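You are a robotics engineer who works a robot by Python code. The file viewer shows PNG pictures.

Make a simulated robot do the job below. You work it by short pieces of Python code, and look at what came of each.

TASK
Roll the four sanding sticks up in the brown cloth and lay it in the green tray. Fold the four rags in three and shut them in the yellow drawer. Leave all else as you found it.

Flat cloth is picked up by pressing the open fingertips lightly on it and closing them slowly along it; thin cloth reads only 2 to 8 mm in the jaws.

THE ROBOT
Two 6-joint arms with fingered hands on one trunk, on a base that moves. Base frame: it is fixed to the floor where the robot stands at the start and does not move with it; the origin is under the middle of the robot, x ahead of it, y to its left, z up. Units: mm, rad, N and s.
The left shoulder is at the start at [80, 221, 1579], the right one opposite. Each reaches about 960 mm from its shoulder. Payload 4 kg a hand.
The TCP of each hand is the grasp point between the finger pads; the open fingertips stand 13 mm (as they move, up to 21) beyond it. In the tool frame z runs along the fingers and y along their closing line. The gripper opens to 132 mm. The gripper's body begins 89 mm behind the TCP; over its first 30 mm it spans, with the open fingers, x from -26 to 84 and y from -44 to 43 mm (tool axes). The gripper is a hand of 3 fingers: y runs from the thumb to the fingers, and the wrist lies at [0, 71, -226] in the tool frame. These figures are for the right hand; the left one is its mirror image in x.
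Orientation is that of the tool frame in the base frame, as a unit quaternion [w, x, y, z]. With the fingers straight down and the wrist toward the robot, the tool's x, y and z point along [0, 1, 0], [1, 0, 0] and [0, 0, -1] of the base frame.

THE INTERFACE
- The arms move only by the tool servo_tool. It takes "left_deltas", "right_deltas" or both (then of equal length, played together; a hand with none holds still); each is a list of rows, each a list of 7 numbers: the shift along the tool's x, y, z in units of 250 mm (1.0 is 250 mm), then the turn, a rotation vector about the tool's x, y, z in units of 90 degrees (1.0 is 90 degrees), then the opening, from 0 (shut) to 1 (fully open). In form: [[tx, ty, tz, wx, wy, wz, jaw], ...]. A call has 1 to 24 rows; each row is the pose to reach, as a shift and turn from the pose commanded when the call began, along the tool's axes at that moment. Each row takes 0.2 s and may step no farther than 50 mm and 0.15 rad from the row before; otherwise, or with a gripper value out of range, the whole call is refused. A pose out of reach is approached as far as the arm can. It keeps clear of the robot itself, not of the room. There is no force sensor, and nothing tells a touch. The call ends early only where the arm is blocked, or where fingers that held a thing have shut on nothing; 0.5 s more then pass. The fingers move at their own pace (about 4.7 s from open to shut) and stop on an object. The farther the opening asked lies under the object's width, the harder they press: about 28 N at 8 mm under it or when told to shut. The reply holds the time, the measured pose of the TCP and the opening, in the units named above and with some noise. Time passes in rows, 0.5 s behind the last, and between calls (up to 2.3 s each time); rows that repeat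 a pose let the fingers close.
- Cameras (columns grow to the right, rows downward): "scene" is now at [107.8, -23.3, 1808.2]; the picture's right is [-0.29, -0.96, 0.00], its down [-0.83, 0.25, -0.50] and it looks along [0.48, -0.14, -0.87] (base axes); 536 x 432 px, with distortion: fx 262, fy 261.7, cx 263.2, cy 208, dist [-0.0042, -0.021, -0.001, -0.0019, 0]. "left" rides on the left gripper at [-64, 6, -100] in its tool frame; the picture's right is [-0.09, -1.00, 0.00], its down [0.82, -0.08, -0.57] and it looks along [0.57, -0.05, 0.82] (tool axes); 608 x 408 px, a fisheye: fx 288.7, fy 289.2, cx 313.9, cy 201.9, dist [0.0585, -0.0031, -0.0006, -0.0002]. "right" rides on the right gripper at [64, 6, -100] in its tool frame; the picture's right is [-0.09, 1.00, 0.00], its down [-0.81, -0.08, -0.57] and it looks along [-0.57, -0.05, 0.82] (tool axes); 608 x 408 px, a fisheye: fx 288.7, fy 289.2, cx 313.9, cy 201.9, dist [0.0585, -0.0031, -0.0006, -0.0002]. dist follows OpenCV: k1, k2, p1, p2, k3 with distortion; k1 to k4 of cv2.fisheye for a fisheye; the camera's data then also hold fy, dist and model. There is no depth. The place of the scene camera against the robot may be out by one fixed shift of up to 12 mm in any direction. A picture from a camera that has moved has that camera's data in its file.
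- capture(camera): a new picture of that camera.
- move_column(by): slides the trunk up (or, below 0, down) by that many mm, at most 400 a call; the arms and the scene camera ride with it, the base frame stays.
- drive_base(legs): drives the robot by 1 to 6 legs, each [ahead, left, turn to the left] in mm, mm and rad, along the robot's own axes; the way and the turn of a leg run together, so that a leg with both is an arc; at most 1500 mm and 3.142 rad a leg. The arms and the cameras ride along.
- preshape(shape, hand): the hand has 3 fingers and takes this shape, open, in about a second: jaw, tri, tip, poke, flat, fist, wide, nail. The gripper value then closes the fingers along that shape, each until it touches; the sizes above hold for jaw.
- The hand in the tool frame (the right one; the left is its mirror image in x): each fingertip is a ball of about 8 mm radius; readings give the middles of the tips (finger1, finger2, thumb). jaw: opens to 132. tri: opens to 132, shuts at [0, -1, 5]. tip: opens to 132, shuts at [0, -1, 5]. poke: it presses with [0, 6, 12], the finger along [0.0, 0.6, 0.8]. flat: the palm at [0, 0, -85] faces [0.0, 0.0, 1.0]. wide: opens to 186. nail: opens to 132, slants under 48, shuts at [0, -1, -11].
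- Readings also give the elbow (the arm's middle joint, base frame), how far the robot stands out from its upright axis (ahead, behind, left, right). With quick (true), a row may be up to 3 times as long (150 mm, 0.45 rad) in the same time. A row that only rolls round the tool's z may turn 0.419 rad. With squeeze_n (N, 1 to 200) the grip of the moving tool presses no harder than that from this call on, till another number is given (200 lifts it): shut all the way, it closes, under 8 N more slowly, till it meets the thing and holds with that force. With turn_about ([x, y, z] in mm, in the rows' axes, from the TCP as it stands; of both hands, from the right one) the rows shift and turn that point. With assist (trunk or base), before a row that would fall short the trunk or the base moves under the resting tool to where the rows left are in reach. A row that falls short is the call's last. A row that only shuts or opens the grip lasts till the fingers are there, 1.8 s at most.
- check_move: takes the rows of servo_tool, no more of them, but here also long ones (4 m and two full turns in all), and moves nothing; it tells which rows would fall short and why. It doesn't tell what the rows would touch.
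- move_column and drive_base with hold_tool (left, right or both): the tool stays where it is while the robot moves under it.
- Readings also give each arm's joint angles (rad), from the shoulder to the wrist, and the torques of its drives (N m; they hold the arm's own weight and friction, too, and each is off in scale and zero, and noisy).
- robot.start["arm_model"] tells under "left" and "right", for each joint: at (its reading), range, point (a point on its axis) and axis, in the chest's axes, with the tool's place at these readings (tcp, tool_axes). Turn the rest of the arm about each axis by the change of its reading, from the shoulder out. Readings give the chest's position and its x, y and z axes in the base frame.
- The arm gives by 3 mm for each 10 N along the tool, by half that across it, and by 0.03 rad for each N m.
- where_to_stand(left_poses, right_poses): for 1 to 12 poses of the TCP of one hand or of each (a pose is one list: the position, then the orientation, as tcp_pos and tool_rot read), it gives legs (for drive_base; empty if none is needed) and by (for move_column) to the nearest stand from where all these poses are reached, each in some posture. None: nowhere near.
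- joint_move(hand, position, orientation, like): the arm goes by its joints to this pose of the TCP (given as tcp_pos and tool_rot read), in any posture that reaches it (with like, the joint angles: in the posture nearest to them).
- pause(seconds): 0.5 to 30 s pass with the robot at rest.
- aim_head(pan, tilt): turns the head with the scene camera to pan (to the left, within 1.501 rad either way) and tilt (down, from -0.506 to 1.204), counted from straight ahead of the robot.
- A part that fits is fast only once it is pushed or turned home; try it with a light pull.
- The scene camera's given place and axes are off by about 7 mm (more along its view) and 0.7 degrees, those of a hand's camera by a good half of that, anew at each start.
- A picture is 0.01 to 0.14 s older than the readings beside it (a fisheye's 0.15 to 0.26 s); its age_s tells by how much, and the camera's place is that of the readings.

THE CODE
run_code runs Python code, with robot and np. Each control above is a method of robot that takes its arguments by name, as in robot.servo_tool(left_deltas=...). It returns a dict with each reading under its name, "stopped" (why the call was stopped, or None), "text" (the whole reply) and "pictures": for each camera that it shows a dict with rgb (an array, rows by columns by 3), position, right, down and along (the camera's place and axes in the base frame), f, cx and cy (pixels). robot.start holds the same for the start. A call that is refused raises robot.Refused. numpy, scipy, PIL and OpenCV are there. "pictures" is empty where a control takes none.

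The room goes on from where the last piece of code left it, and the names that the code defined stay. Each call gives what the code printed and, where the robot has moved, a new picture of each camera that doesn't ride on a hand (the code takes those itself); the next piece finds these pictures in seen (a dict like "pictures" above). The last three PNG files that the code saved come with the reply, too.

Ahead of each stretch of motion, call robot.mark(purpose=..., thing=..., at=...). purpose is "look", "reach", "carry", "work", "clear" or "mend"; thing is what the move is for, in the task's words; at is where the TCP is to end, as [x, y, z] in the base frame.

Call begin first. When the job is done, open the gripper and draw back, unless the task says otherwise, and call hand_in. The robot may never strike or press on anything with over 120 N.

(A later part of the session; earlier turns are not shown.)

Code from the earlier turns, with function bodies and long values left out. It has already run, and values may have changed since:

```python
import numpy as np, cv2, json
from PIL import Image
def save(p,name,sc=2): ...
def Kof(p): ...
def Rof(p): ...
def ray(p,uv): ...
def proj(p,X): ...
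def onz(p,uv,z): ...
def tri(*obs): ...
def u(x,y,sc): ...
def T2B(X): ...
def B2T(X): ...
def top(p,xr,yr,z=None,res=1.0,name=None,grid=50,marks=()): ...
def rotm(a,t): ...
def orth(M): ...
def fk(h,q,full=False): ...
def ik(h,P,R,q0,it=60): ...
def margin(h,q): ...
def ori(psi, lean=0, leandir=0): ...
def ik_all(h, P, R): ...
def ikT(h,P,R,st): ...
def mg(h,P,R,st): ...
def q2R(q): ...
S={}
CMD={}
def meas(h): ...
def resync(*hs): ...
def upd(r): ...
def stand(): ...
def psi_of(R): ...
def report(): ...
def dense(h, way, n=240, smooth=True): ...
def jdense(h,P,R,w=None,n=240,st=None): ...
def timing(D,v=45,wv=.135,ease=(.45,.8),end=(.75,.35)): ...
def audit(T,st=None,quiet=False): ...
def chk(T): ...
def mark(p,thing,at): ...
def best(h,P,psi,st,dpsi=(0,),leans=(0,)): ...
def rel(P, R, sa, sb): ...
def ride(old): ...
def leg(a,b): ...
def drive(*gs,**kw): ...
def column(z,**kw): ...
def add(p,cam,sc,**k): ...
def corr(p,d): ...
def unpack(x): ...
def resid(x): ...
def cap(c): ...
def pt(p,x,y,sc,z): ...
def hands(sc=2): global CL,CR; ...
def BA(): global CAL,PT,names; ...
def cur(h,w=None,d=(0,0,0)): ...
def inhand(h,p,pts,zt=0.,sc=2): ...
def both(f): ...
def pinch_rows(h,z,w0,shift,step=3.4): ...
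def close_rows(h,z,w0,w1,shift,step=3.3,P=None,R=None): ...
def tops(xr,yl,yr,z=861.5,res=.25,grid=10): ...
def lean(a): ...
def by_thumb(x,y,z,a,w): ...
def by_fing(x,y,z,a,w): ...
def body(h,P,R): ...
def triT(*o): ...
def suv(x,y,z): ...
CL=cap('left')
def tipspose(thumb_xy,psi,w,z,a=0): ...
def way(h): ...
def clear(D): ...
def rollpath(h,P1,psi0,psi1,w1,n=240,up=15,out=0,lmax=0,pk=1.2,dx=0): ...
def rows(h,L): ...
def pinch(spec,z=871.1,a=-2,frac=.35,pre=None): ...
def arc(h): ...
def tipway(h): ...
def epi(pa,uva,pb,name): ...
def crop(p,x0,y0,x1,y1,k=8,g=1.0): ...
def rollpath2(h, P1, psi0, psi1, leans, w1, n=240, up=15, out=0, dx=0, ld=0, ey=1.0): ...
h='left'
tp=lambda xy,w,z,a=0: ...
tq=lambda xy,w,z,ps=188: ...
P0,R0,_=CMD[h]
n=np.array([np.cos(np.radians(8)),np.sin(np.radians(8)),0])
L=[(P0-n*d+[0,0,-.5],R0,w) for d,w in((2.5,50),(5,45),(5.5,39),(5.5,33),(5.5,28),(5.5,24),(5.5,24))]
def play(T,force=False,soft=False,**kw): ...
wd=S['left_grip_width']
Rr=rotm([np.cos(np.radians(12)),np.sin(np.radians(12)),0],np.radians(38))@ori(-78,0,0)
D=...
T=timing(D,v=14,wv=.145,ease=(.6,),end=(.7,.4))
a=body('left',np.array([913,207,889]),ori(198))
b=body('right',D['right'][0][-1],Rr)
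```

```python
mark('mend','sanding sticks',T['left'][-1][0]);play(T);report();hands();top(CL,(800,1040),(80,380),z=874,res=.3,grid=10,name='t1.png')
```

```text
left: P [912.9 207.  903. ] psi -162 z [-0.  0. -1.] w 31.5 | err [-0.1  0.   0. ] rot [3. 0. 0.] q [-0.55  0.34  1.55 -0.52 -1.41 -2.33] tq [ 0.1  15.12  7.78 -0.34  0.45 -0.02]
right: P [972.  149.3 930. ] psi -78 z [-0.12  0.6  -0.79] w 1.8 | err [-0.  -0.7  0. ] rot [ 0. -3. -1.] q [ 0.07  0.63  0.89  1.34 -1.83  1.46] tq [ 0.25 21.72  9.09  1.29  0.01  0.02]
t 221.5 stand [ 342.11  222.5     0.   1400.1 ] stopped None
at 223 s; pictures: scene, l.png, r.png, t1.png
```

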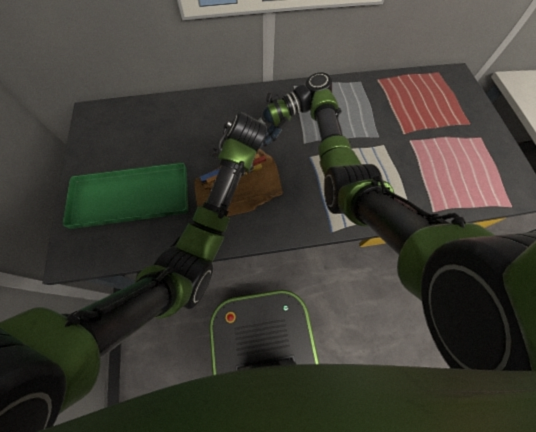

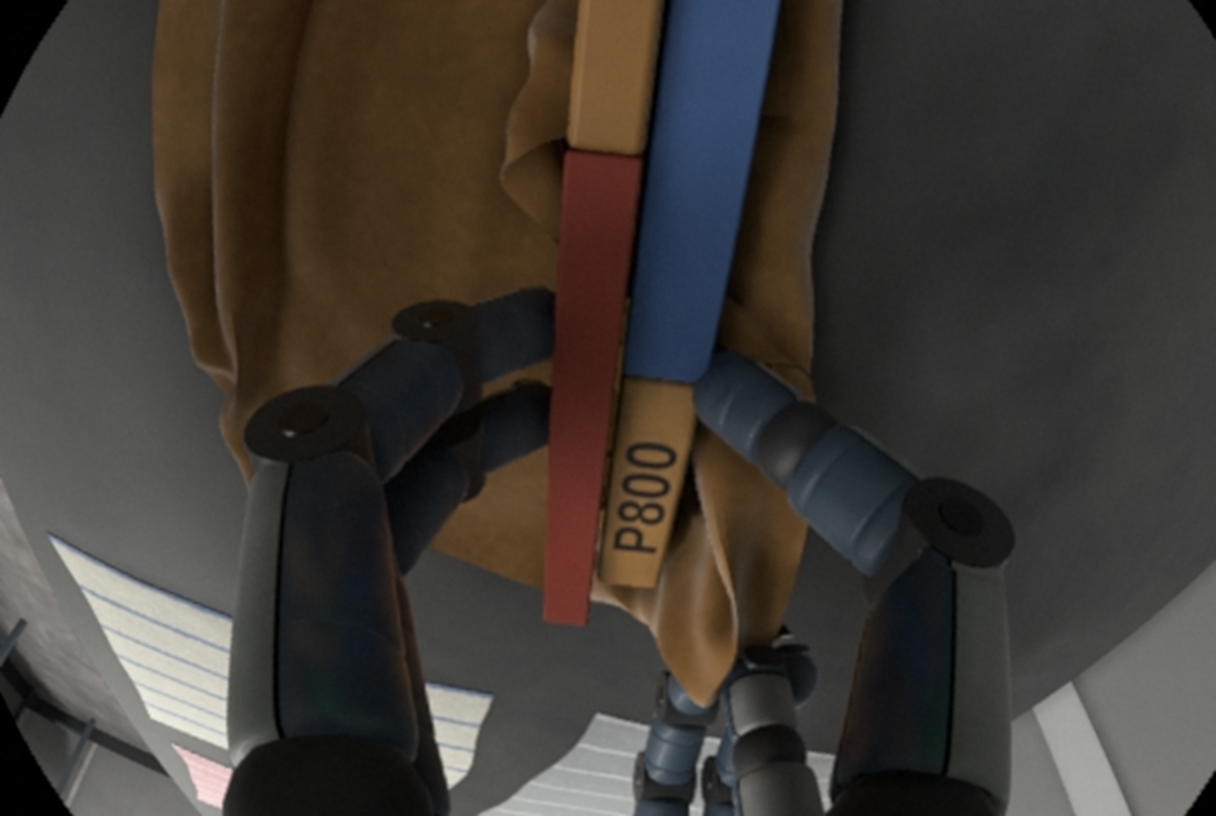

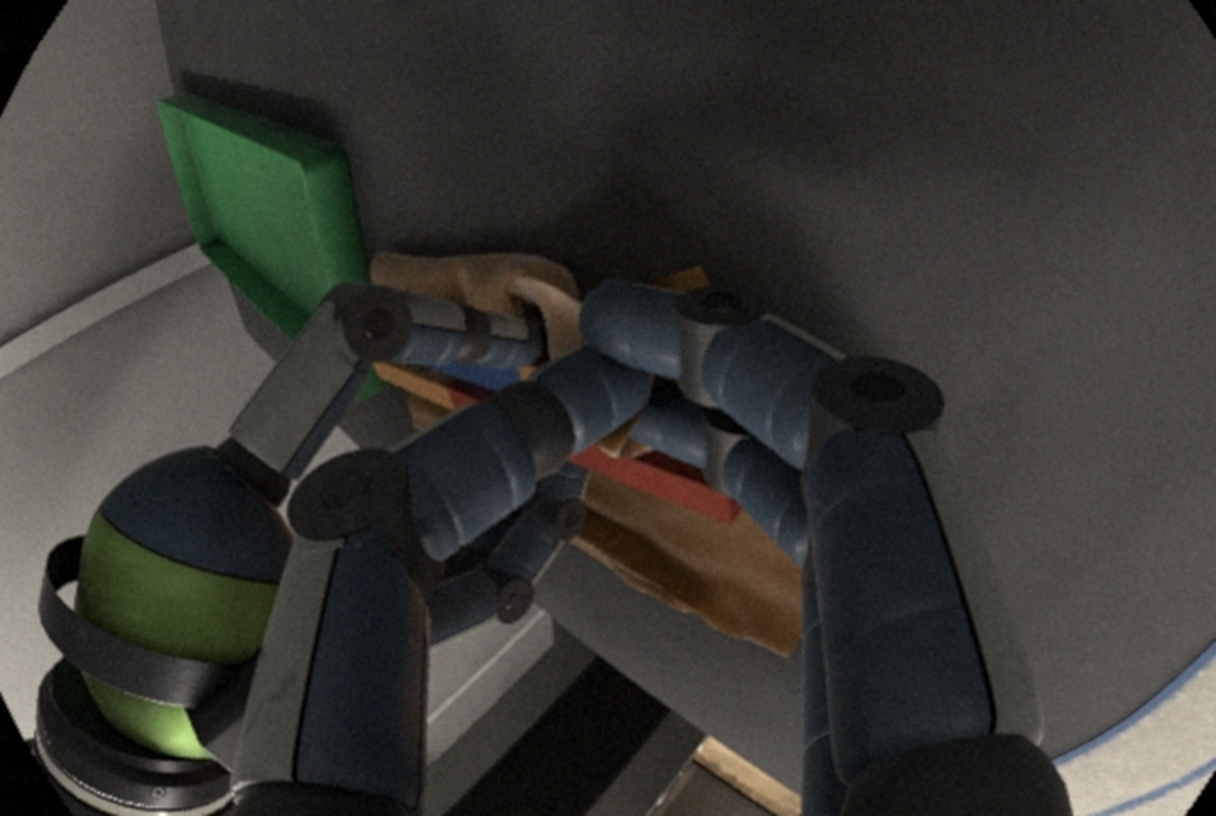

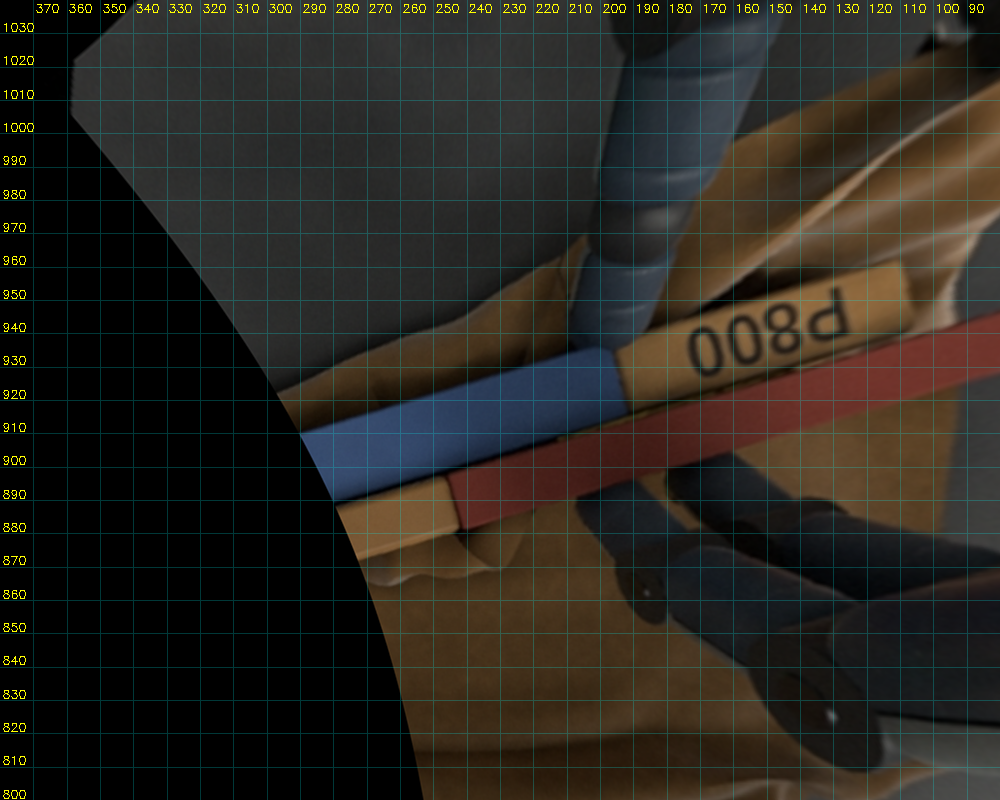

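```python
h='left'
D=dense(h,[([880,200,903],ori(193),None,1),([846,193,893],ori(189),None,2),([843,192,876],ori(188),None,3)])
L=timing({h:D},v=16,ease=(.6,),end=(.6,.25))[h];P1,R1,_=L[-1]
L+=[(P1,R1,38),(P1+[0,0,3],R1,44),(P1+[0,0,18],R1,46),(P1+[-3,10,40],R1,46)]
mark('mend','sanding sticks',P1);play({h:L},soft=True);report();hands();top(CL,(760,1000),(80,380),z=876,res=.3,grid=10,name='t1.png')
P=cap('scene');top(P,(700,1040),(0,450),z=872,res=0.5,name='t.png',grid=50)
```

```text
left: P [839.3 202.9 915.6] psi -172 z [ 0. -0. -1.] w 46.0 | err [-0.7  0.9 -0.4] rot [-1. -1.  4.] q [-0.62  0.17  1.82 -0.47 -1.46 -2.45] tq [ 0.78 12.74  7.4  -0.13  0.36 -0.02]
right: P [971.8 149.5 930.2] psi -78 z [-0.12  0.6  -0.79] w 1.8 | err [-0.2 -0.5  0.2] rot [ 0. -3. -1.] q [ 0.07  0.64  0.89  1.34 -1.83  1.46] tq [ 0.28 21.91  8.76  1.28  0.06 -0.06]
t 226.3 stand [ 341.54  222.71    0.   1400.1 ] stopped None
at 226 s; pictures: scene, r.png, t1.png, t.png
```

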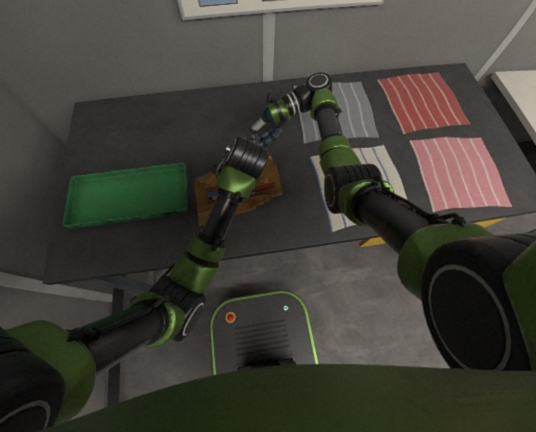

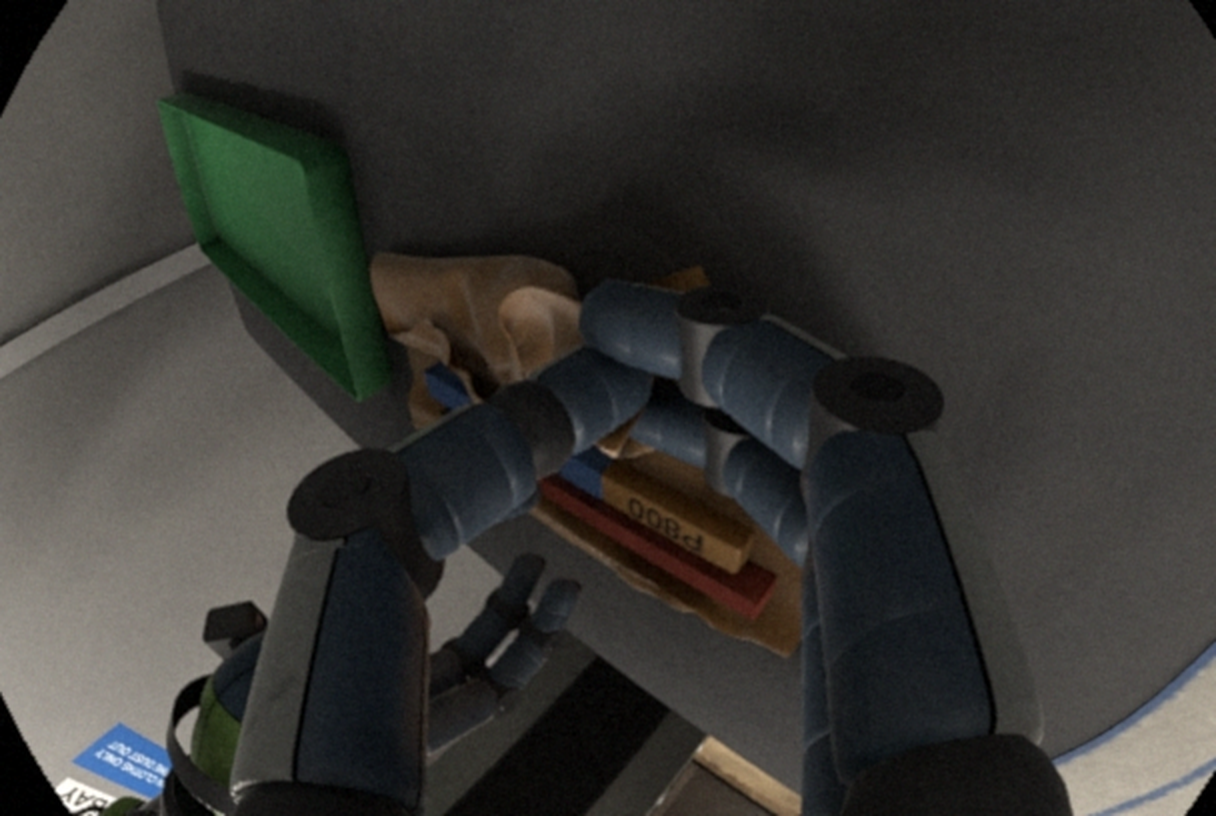

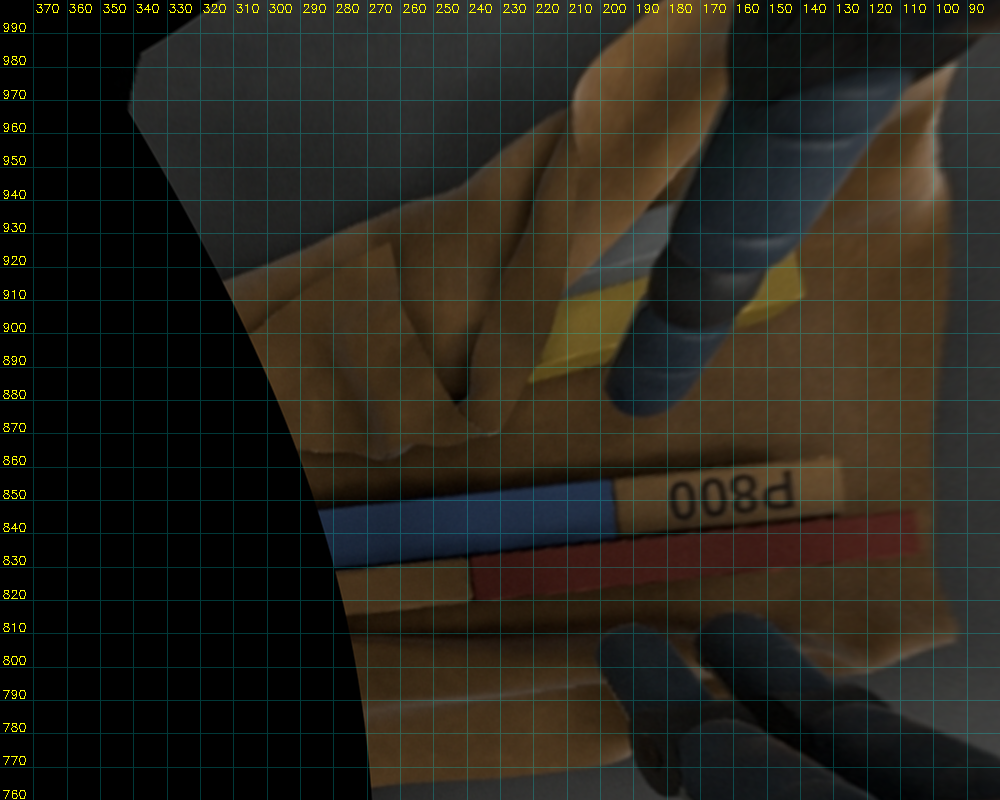

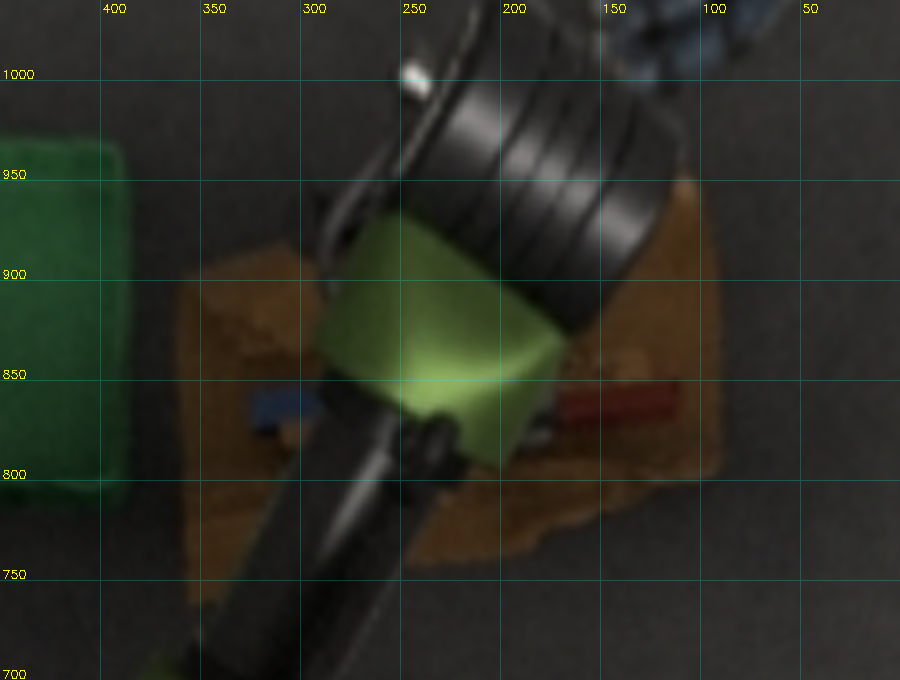

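View l.png

```text
The path l.png is not an absolute path, it should start with `/`. Maybe you meant /l.png?
```

```python
Image.fromarray((((cv2.resize(CL['rgb'],None,fx=2,fy=2,interpolation=cv2.INTER_CUBIC)/255.)**.7)*255).astype(np.uint8)).save('l.png')
```

```text
at 226 s; pictures: l.png
```

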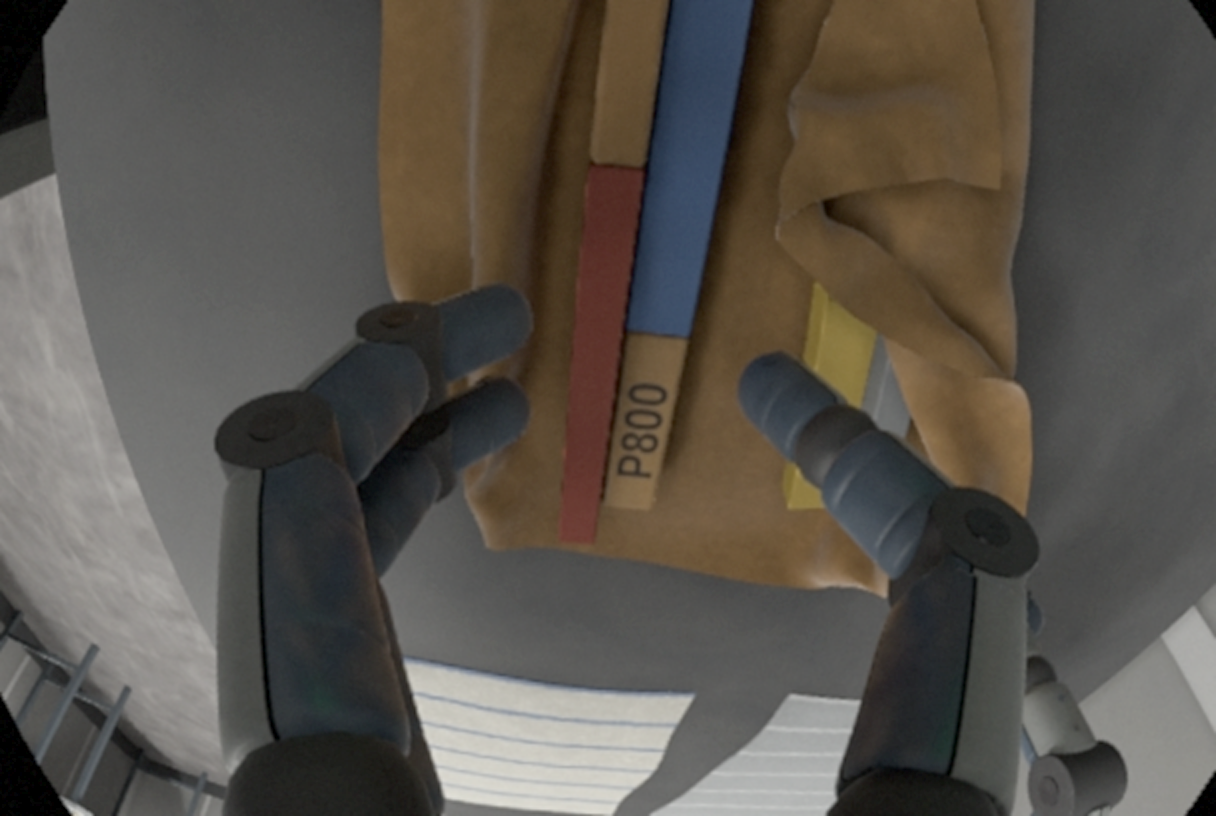

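```python
h='left';report()
g=tipspose((910,274),198,33,910,-1)
T=timing({h:dense(h,[([862,238,920],ori(193),38),g])},v=30,ease=(.6,),end=(.6,.3));audit(T)
mark('mend','brown cloth',g[0]);C0=CL;play(T);report();hands()
top(CL,(780,1000),(140,400),z=882,res=.25,grid=10,name='t1.png')
```

```text
left: P [839.3 202.9 915.6] psi -172 z [ 0. -0. -1.] w 46.0 | err [-0.7  0.9 -0.4] rot [-1. -1.  4.] q [-0.62  0.17  1.82 -0.47 -1.46 -2.45] tq [ 0.78 12.74  7.4  -0.13  0.36 -0.02]
right: P [971.8 149.5 930.2] psi -78 z [-0.12  0.6  -0.79] w 1.8 | err [-0.2 -0.5  0.2] rot [ 0. -3. -1.] q [ 0.07  0.64  0.89  1.34 -1.83  1.46] tq [ 0.28 21.91  8.76  1.28  0.06 -0.06]
t 226.3 stand [ 341.54  222.71    0.   1400.1 ] stopped None
left 5 rows; margin 0.54 at 1 [-0.55  0.19  1.81 -0.46 -1.46 -2.46] max joint step 0.05 elbow min 1.73
left: P [885.3 267.1 910.2] psi -162 z [-0.02 -0.01 -1.  ] w 33.0 | err [-0.9  0.8  0.2] rot [-1.  0.  0.] q [-0.46  0.21  1.75 -0.46 -1.45 -2.44] tq [ 0.82 13.41  7.08 -0.21  0.4   0.03]
right: P [971.9 149.5 930.2] psi -78 z [-0.12  0.6  -0.79] w 1.8 | err [-0.1 -0.5  0.2] rot [ 0. -3. -1.] q [ 0.07  0.63  0.89  1.34 -1.83  1.46] tq [ 0.11 21.64  8.74  1.28  0.01 -0.12]
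t 227.7 stand [ 341.85  222.75    0.   1400.1 ] stopped None
at 228 s; pictures: scene, l.png, r.png, t1.png
```

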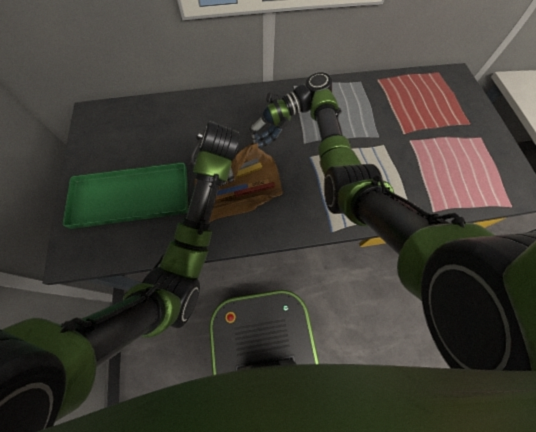

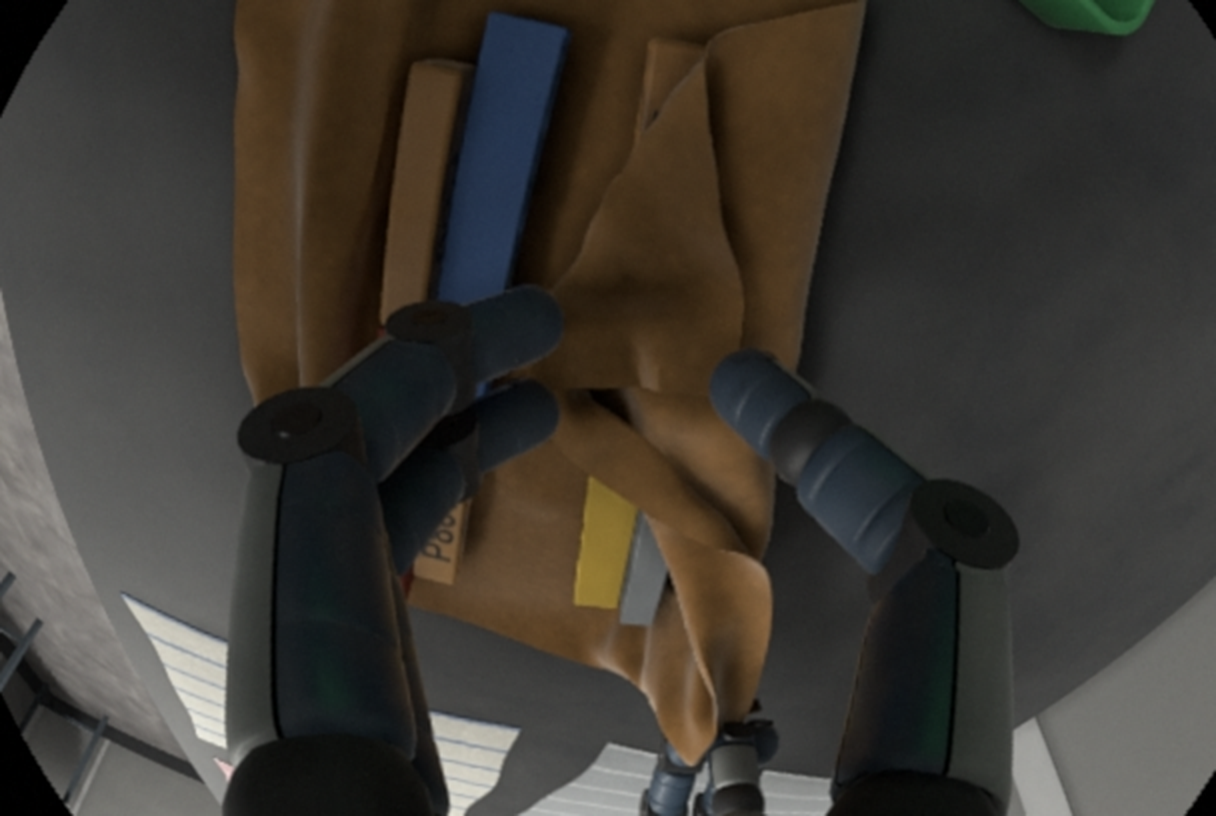

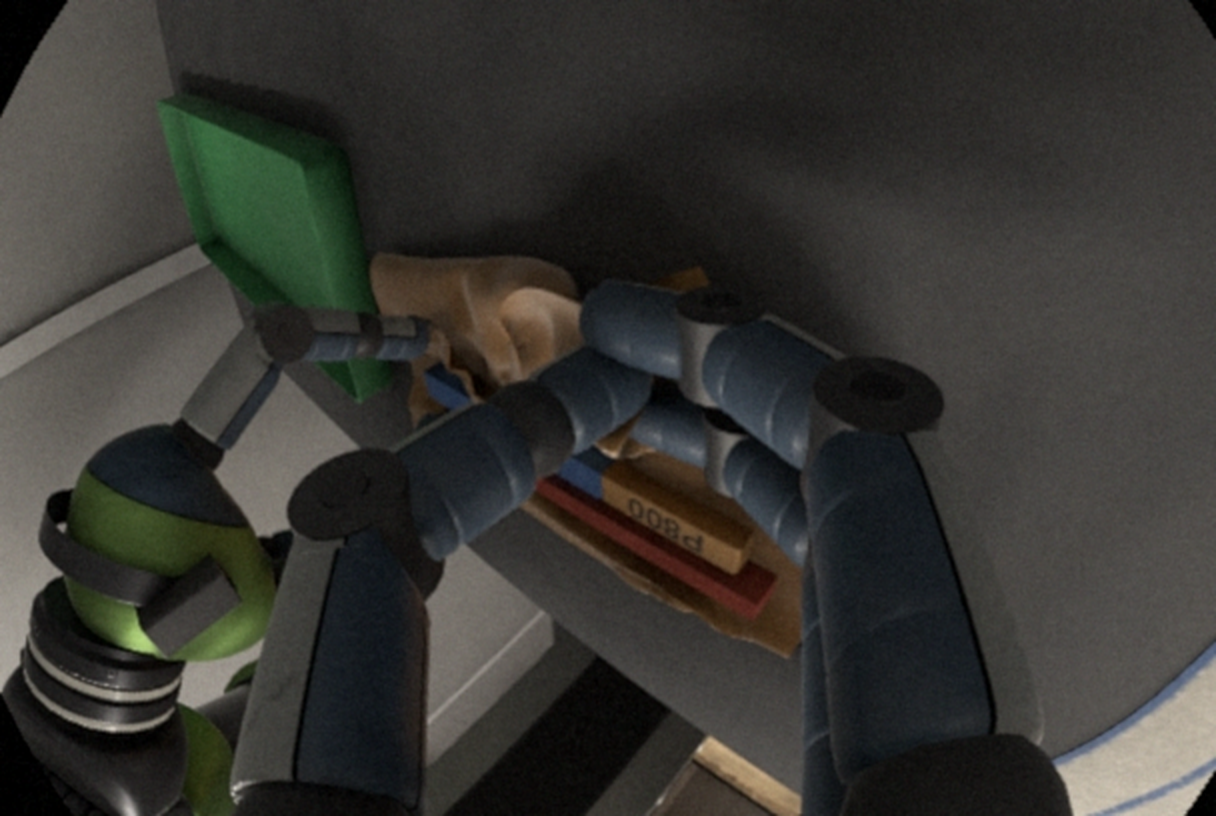

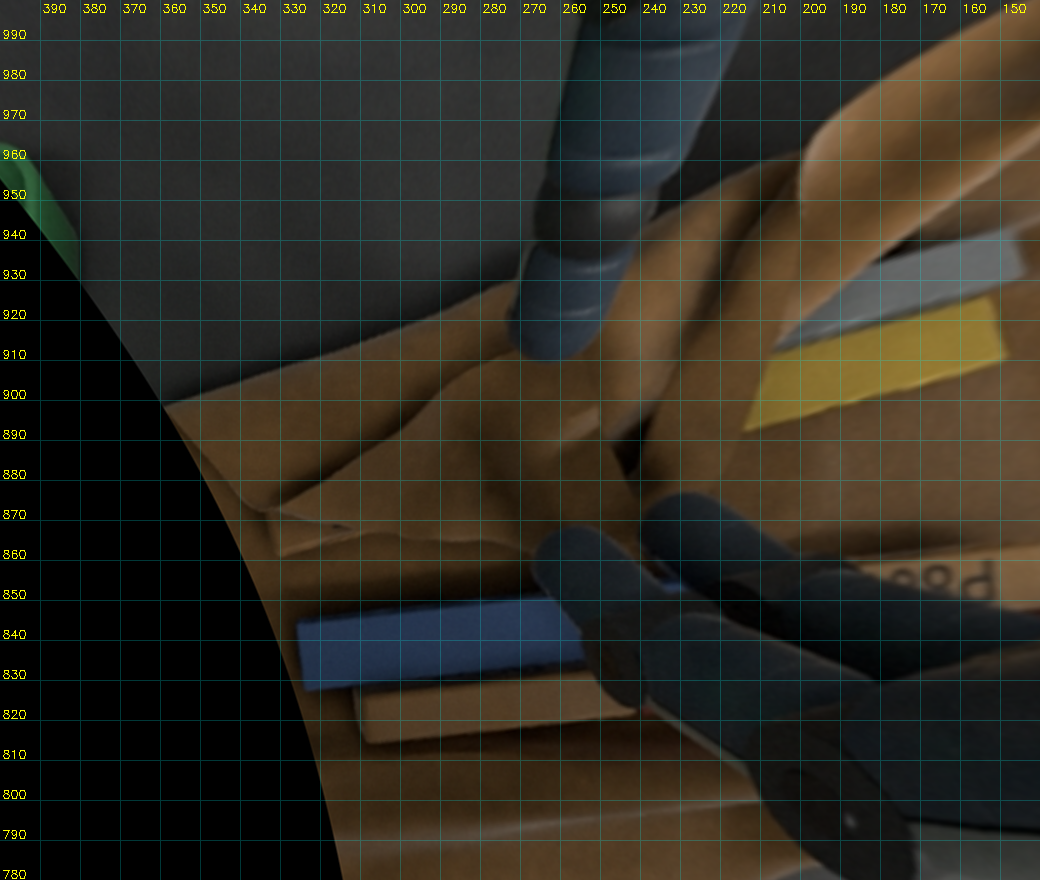

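```python
print('dark apex',triT((C0,u(824,203,2)),(CL,u(592,392,2))))
print('fold tip',triT((C0,u(778,232,2)),(CL,u(553,440,2))))
def epi2(pa,uva,pb,name,box,zs=range(870,911,10),k=3):
    x0,y0,x1,y1=box;im=cv2.resize(pb['rgb'][y0//2:y1//2,x0//2:x1//2],None,fx=2*k,fy=2*k,interpolation=cv2.INTER_CUBIC);im=((im/255.)**.7*255).astype(np.uint8)
    for uv in uva:
        for z in zs:
            q=((proj(pb,onz(pa,u(*uv,2),z))[0]*2+.5)-[x0,y0])*k
            cv2.circle(im,(int(q[0]),int(q[1])),2,(0,255,255),-1);cv2.putText(im,str(z),(int(q[0])+3,int(q[1])),0,.35,(255,255,0),1)
    Image.fromarray(im).save(name)
epi2(C0,[(1000,188),(995,90),(975,10),(795,100),(920,178)],CL,'e.png',(480,140,860,480))
```

```text
dark apex (array([880.84, 242.38, 878.48]), array([2.3, 2.3]))
fold tip (array([871.14, 233.64, 890.89]), array([5.8, 5.8]))
at 228 s; pictures: e.png
```

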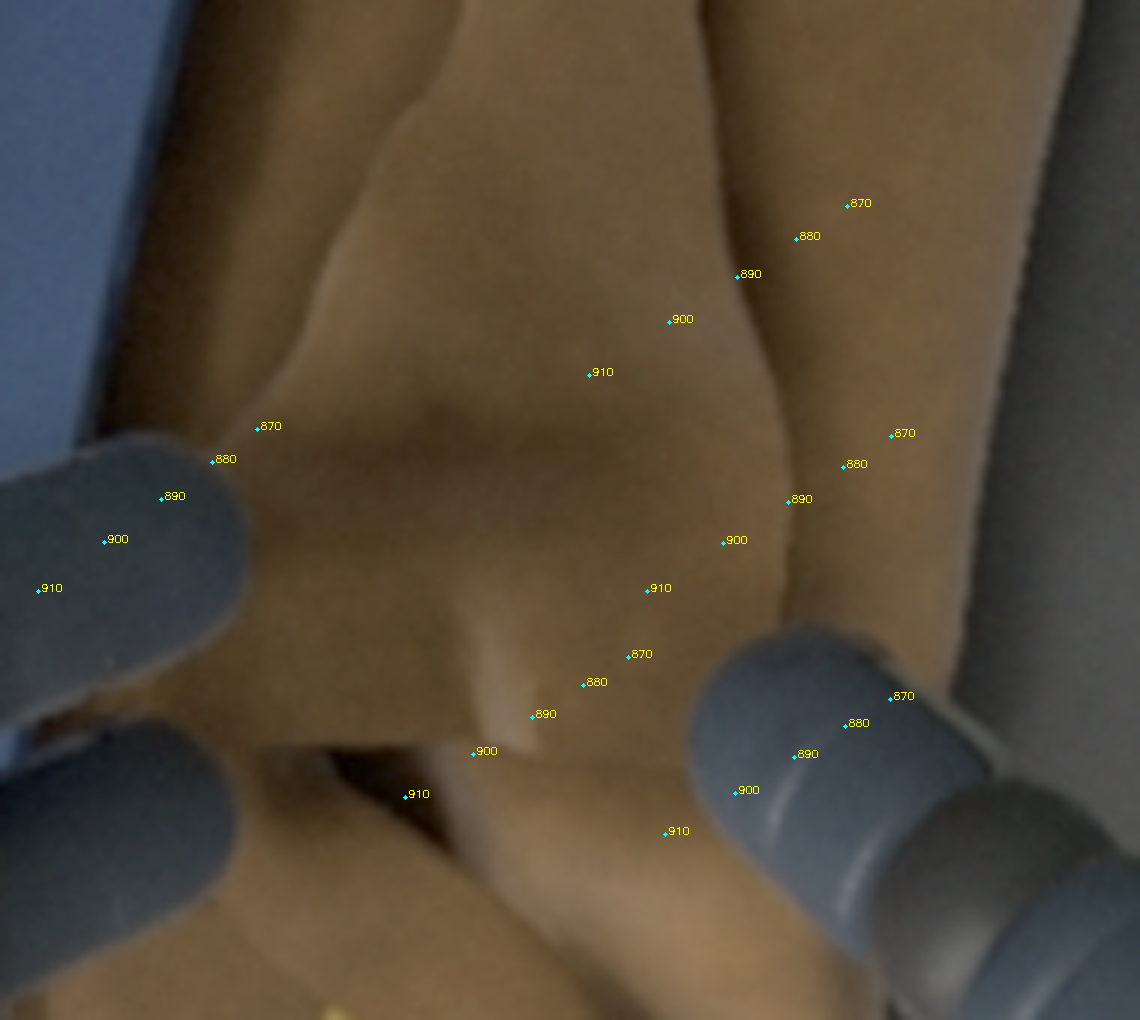

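```python
print(pt(CL,740,300,2,890),pt(CL,744,340,2,890),pt(CL,718,210,2,890))
P1,R1,w=tipspose((924,283),198,45,891.3,0);yd=np.r_[R1[:2,1],0]
L=[(P1+[-4,-2,17],R1,40),(P1+[0,0,12],R1,45),(P1+[0,0,4],R1,45),(P1,R1,45)]
n=11;L+=[(P1+yd*min(45*(i+1)/n,36)/2,R1,45*(1-(i+1)/n)) for i in range(n)];L+=[L[-1],L[-1]]
mark('mend','brown cloth',L[-1][0]);play({h:L},soft=True);report();hands()
```

```text
[903.24 286.47 890.  ] [909.28 277.46 890.  ] [888.68 303.62 890.  ]
left: P [876.6 268.4 891.5] psi -162 z [ 0.  0. -1.] w 6.5 | err [-0.8  0.6  0.2] rot [0. 0. 0.] q [-0.47  0.17  1.75 -0.48 -1.4  -2.4 ] tq [ 0.21 12.24  7.33 -0.23  0.37 -0.01]
right: P [971.9 149.5 930.2] psi -78 z [-0.12  0.6  -0.79] w 1.8 | err [-0.1 -0.5  0.2] rot [ 0. -3. -1.] q [ 0.07  0.64  0.89  1.34 -1.83  1.46] tq [ 0.24 21.42  8.97  1.31  0.05 -0.02]
t 231.4 stand [ 341.76  222.77    0.   1400.1 ] stopped None
at 232 s; pictures: scene, l.png, r.png
```

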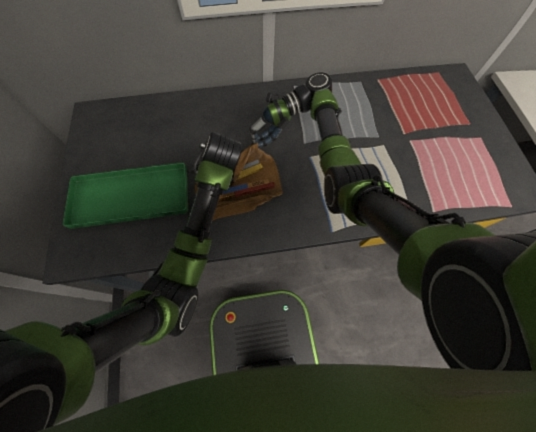

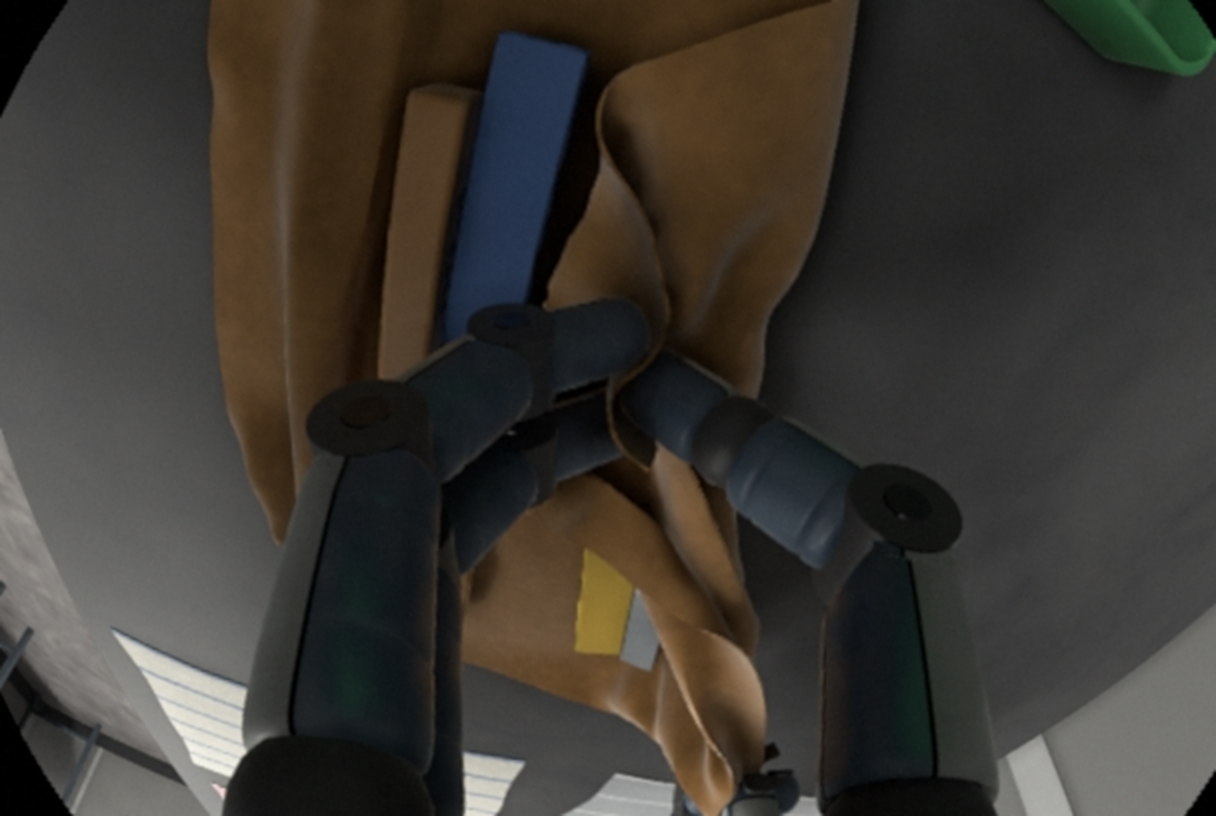

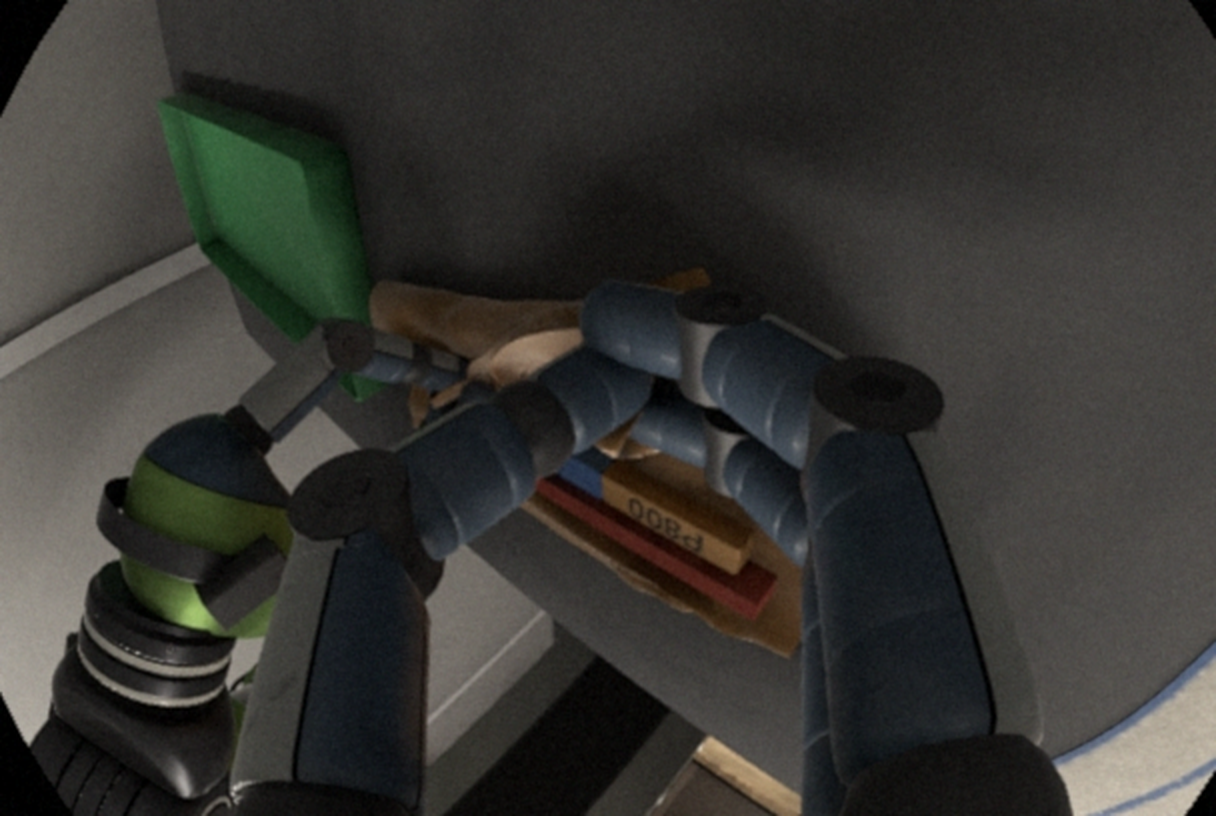

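```python
D=dense(h,[([879,275,912],None,0),([895,305,940],None,0),([930,332,935],None,0),([958,343,898],None,0)])
T=timing({h:D},v=22,ease=(.4,.7),end=(.7,.35));audit(T);mark('mend','brown cloth',T[h][-1][0]);play(T);report();hands()
top(CL,(780,1040),(120,420),z=874,res=.3,grid=10,name='t1.png')
```

```text
left 10 rows; margin 0.41 at 6 [-0.28  0.28  1.71 -0.38 -1.4  -2.59] max joint step 0.07 elbow min 1.57
left: P [957.4 344.  898.2] psi -162 z [-0.  0. -1.] w 5.7 | err [-0.6  1.   0.2] rot [1. 1. 0.] q [-0.26  0.3   1.59 -0.37 -1.29 -2.58] tq [-0.02 14.58  7.18 -0.23  0.59  0.05]
right: P [971.8 149.5 930.5] psi -78 z [-0.12  0.6  -0.79] w 1.8 | err [-0.2 -0.5  0.5] rot [ 0. -3. -1.] q [ 0.07  0.63  0.89  1.34 -1.83  1.46] tq [ 0.26 21.86  8.48  1.21  0.04 -0.11]
t 235.6 stand [ 342.09  222.91    0.   1400.1 ] stopped None
at 236 s; pictures: scene, l.png, r.png, t1.png
```

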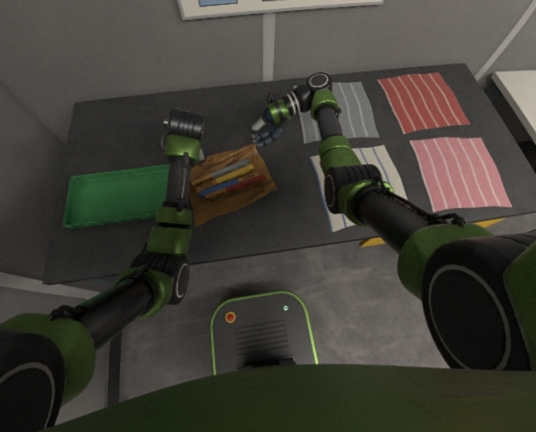

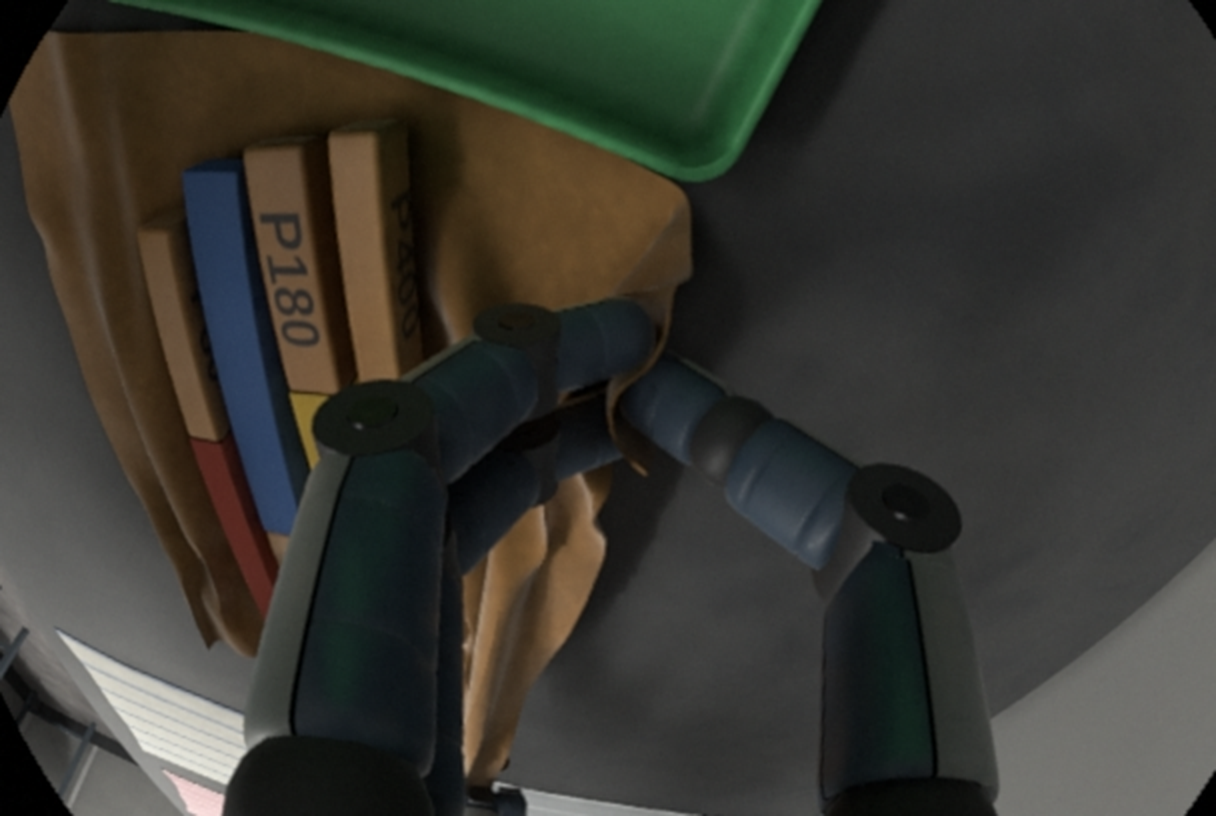

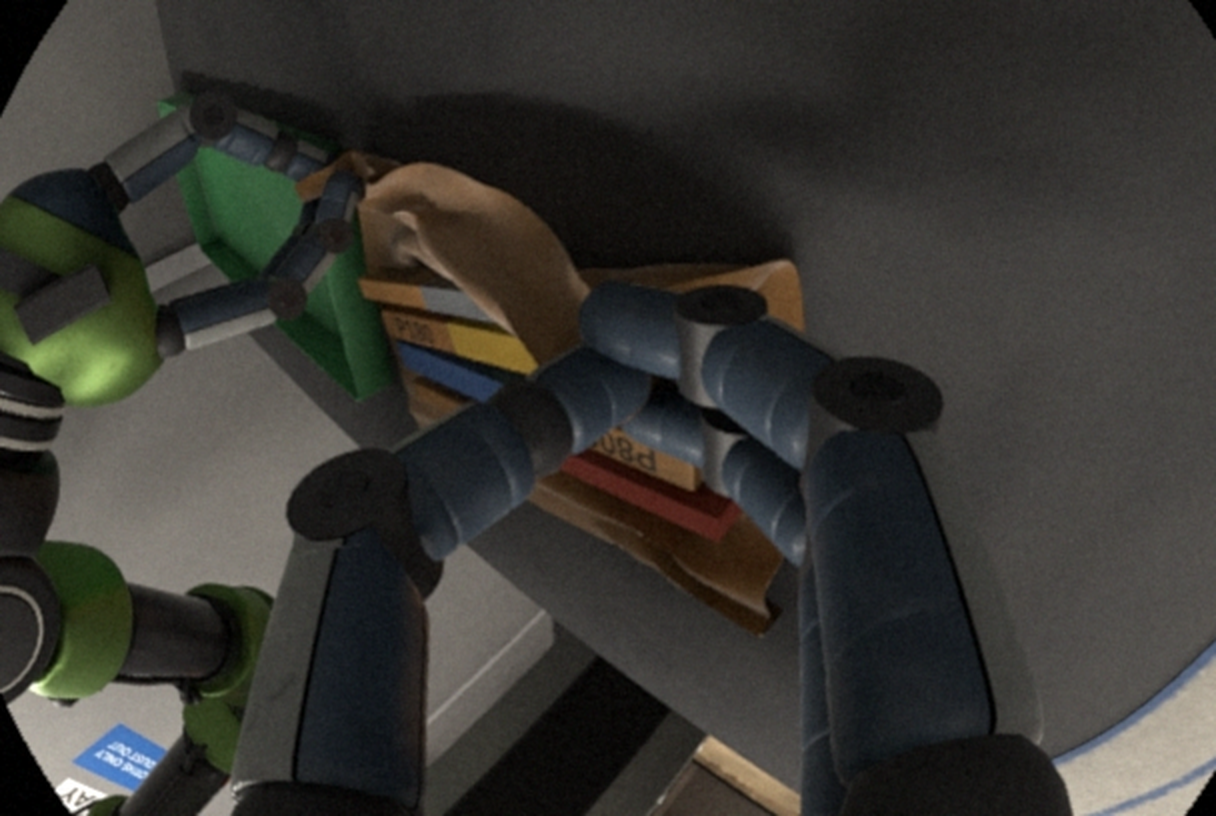

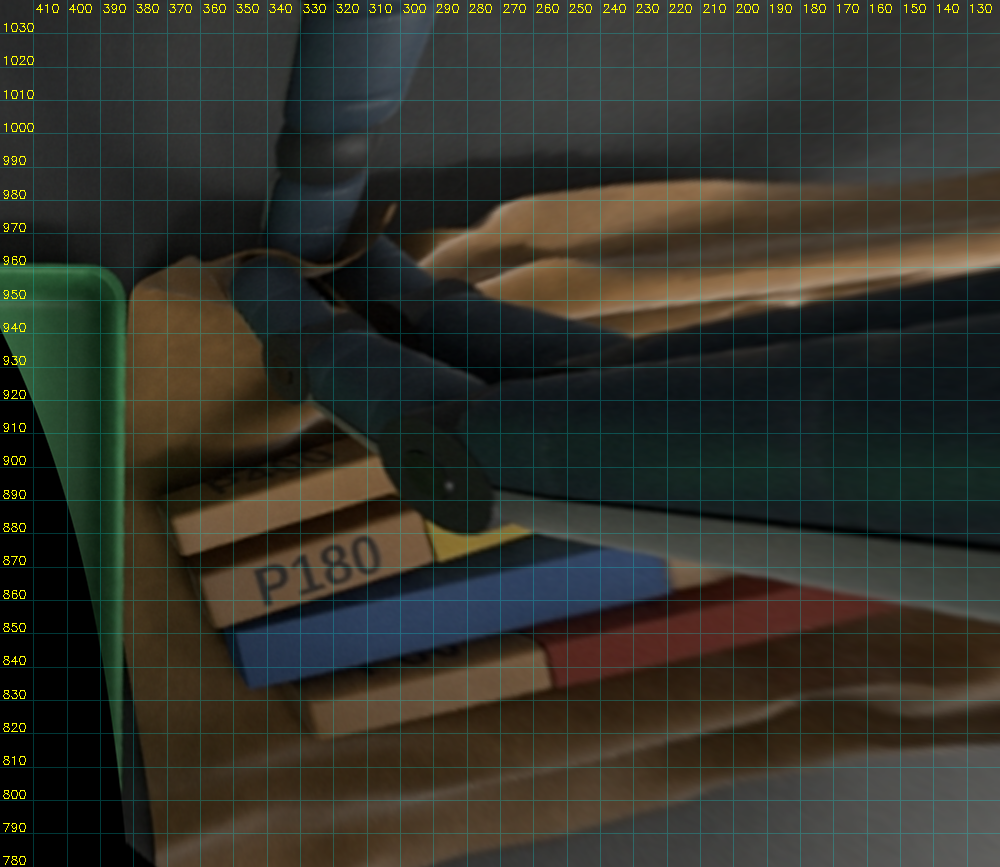

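```python
Rr=rotm([np.cos(np.radians(8)),np.sin(np.radians(8)),0],np.radians(22))@ori(-82,0,0)
D={'right':dense('right',[([992,142,905],None,0,1),([1008,122,893],Rr,0,2.2)]),
   'left':dense('left',[([968,334,892],None,0,1),([988,312,888],ori(192),0,2.2)])}
T=timing(D,v=12,wv=.1,ease=(.5,),end=(.6,));audit(T);mark('mend','brown cloth',T['left'][-1][0]);play(T)
P1,R1,_=CMD['left'];yd=np.r_[R1[:2,1],0]
L=[(P1,R1,18),(P1+[0,0,8],R1,26),(P1+[-4,-2,28],R1,32)]
sv=CMD['left'];CMD['left']=list(L[-1])
L+=timing({h:dense(h,[([960,290,932],None,38),([895,215,925],ori(192),46)])},v=35,ease=(.7,),end=(.6,.3))[h];CMD['left']=sv
mark('mend','sanding sticks',L[-1][0]);play({h:L},soft=True);report();hands()
top(CL,(780,1040),(60,360),z=874,res=.3,grid=10,name='t1.png')
```

```text
right 7 rows; margin 0.18 at 0 [ 0.07  0.67  0.81  1.33 -1.83  1.42] max joint step 0.13 elbow min 0.55
left 7 rows; margin 0.38 at 6 [-0.29  0.4   1.41 -0.34 -1.19 -2.62] max joint step 0.03 elbow min 1.41
left: P [894.5 215.4 925.2] psi -168 z [ 0.  0. -1.] w 45.0 | err [-0.5  0.4  0.2] rot [ 4. -1.  4.] q [-0.54  0.29  1.69 -0.47 -1.44 -2.45] tq [ 0.08 13.87  7.23 -0.24  0.38  0.03]
right: P [1007.5  121.3  893.3] psi -82 z [-0.05  0.37 -0.93] w 1.8 | err [-0.5 -0.7  0.3] rot [-2.  2. -1.] q [ 0.05  0.69  0.82  1.06 -1.71  1.43] tq [ 0.71 22.08  9.5   1.01  0.02 -0.02]
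t 240.9 stand [ 342.03  222.62    0.   1400.1 ] stopped None
at 241 s; pictures: scene, l.png, r.png, t1.png
```

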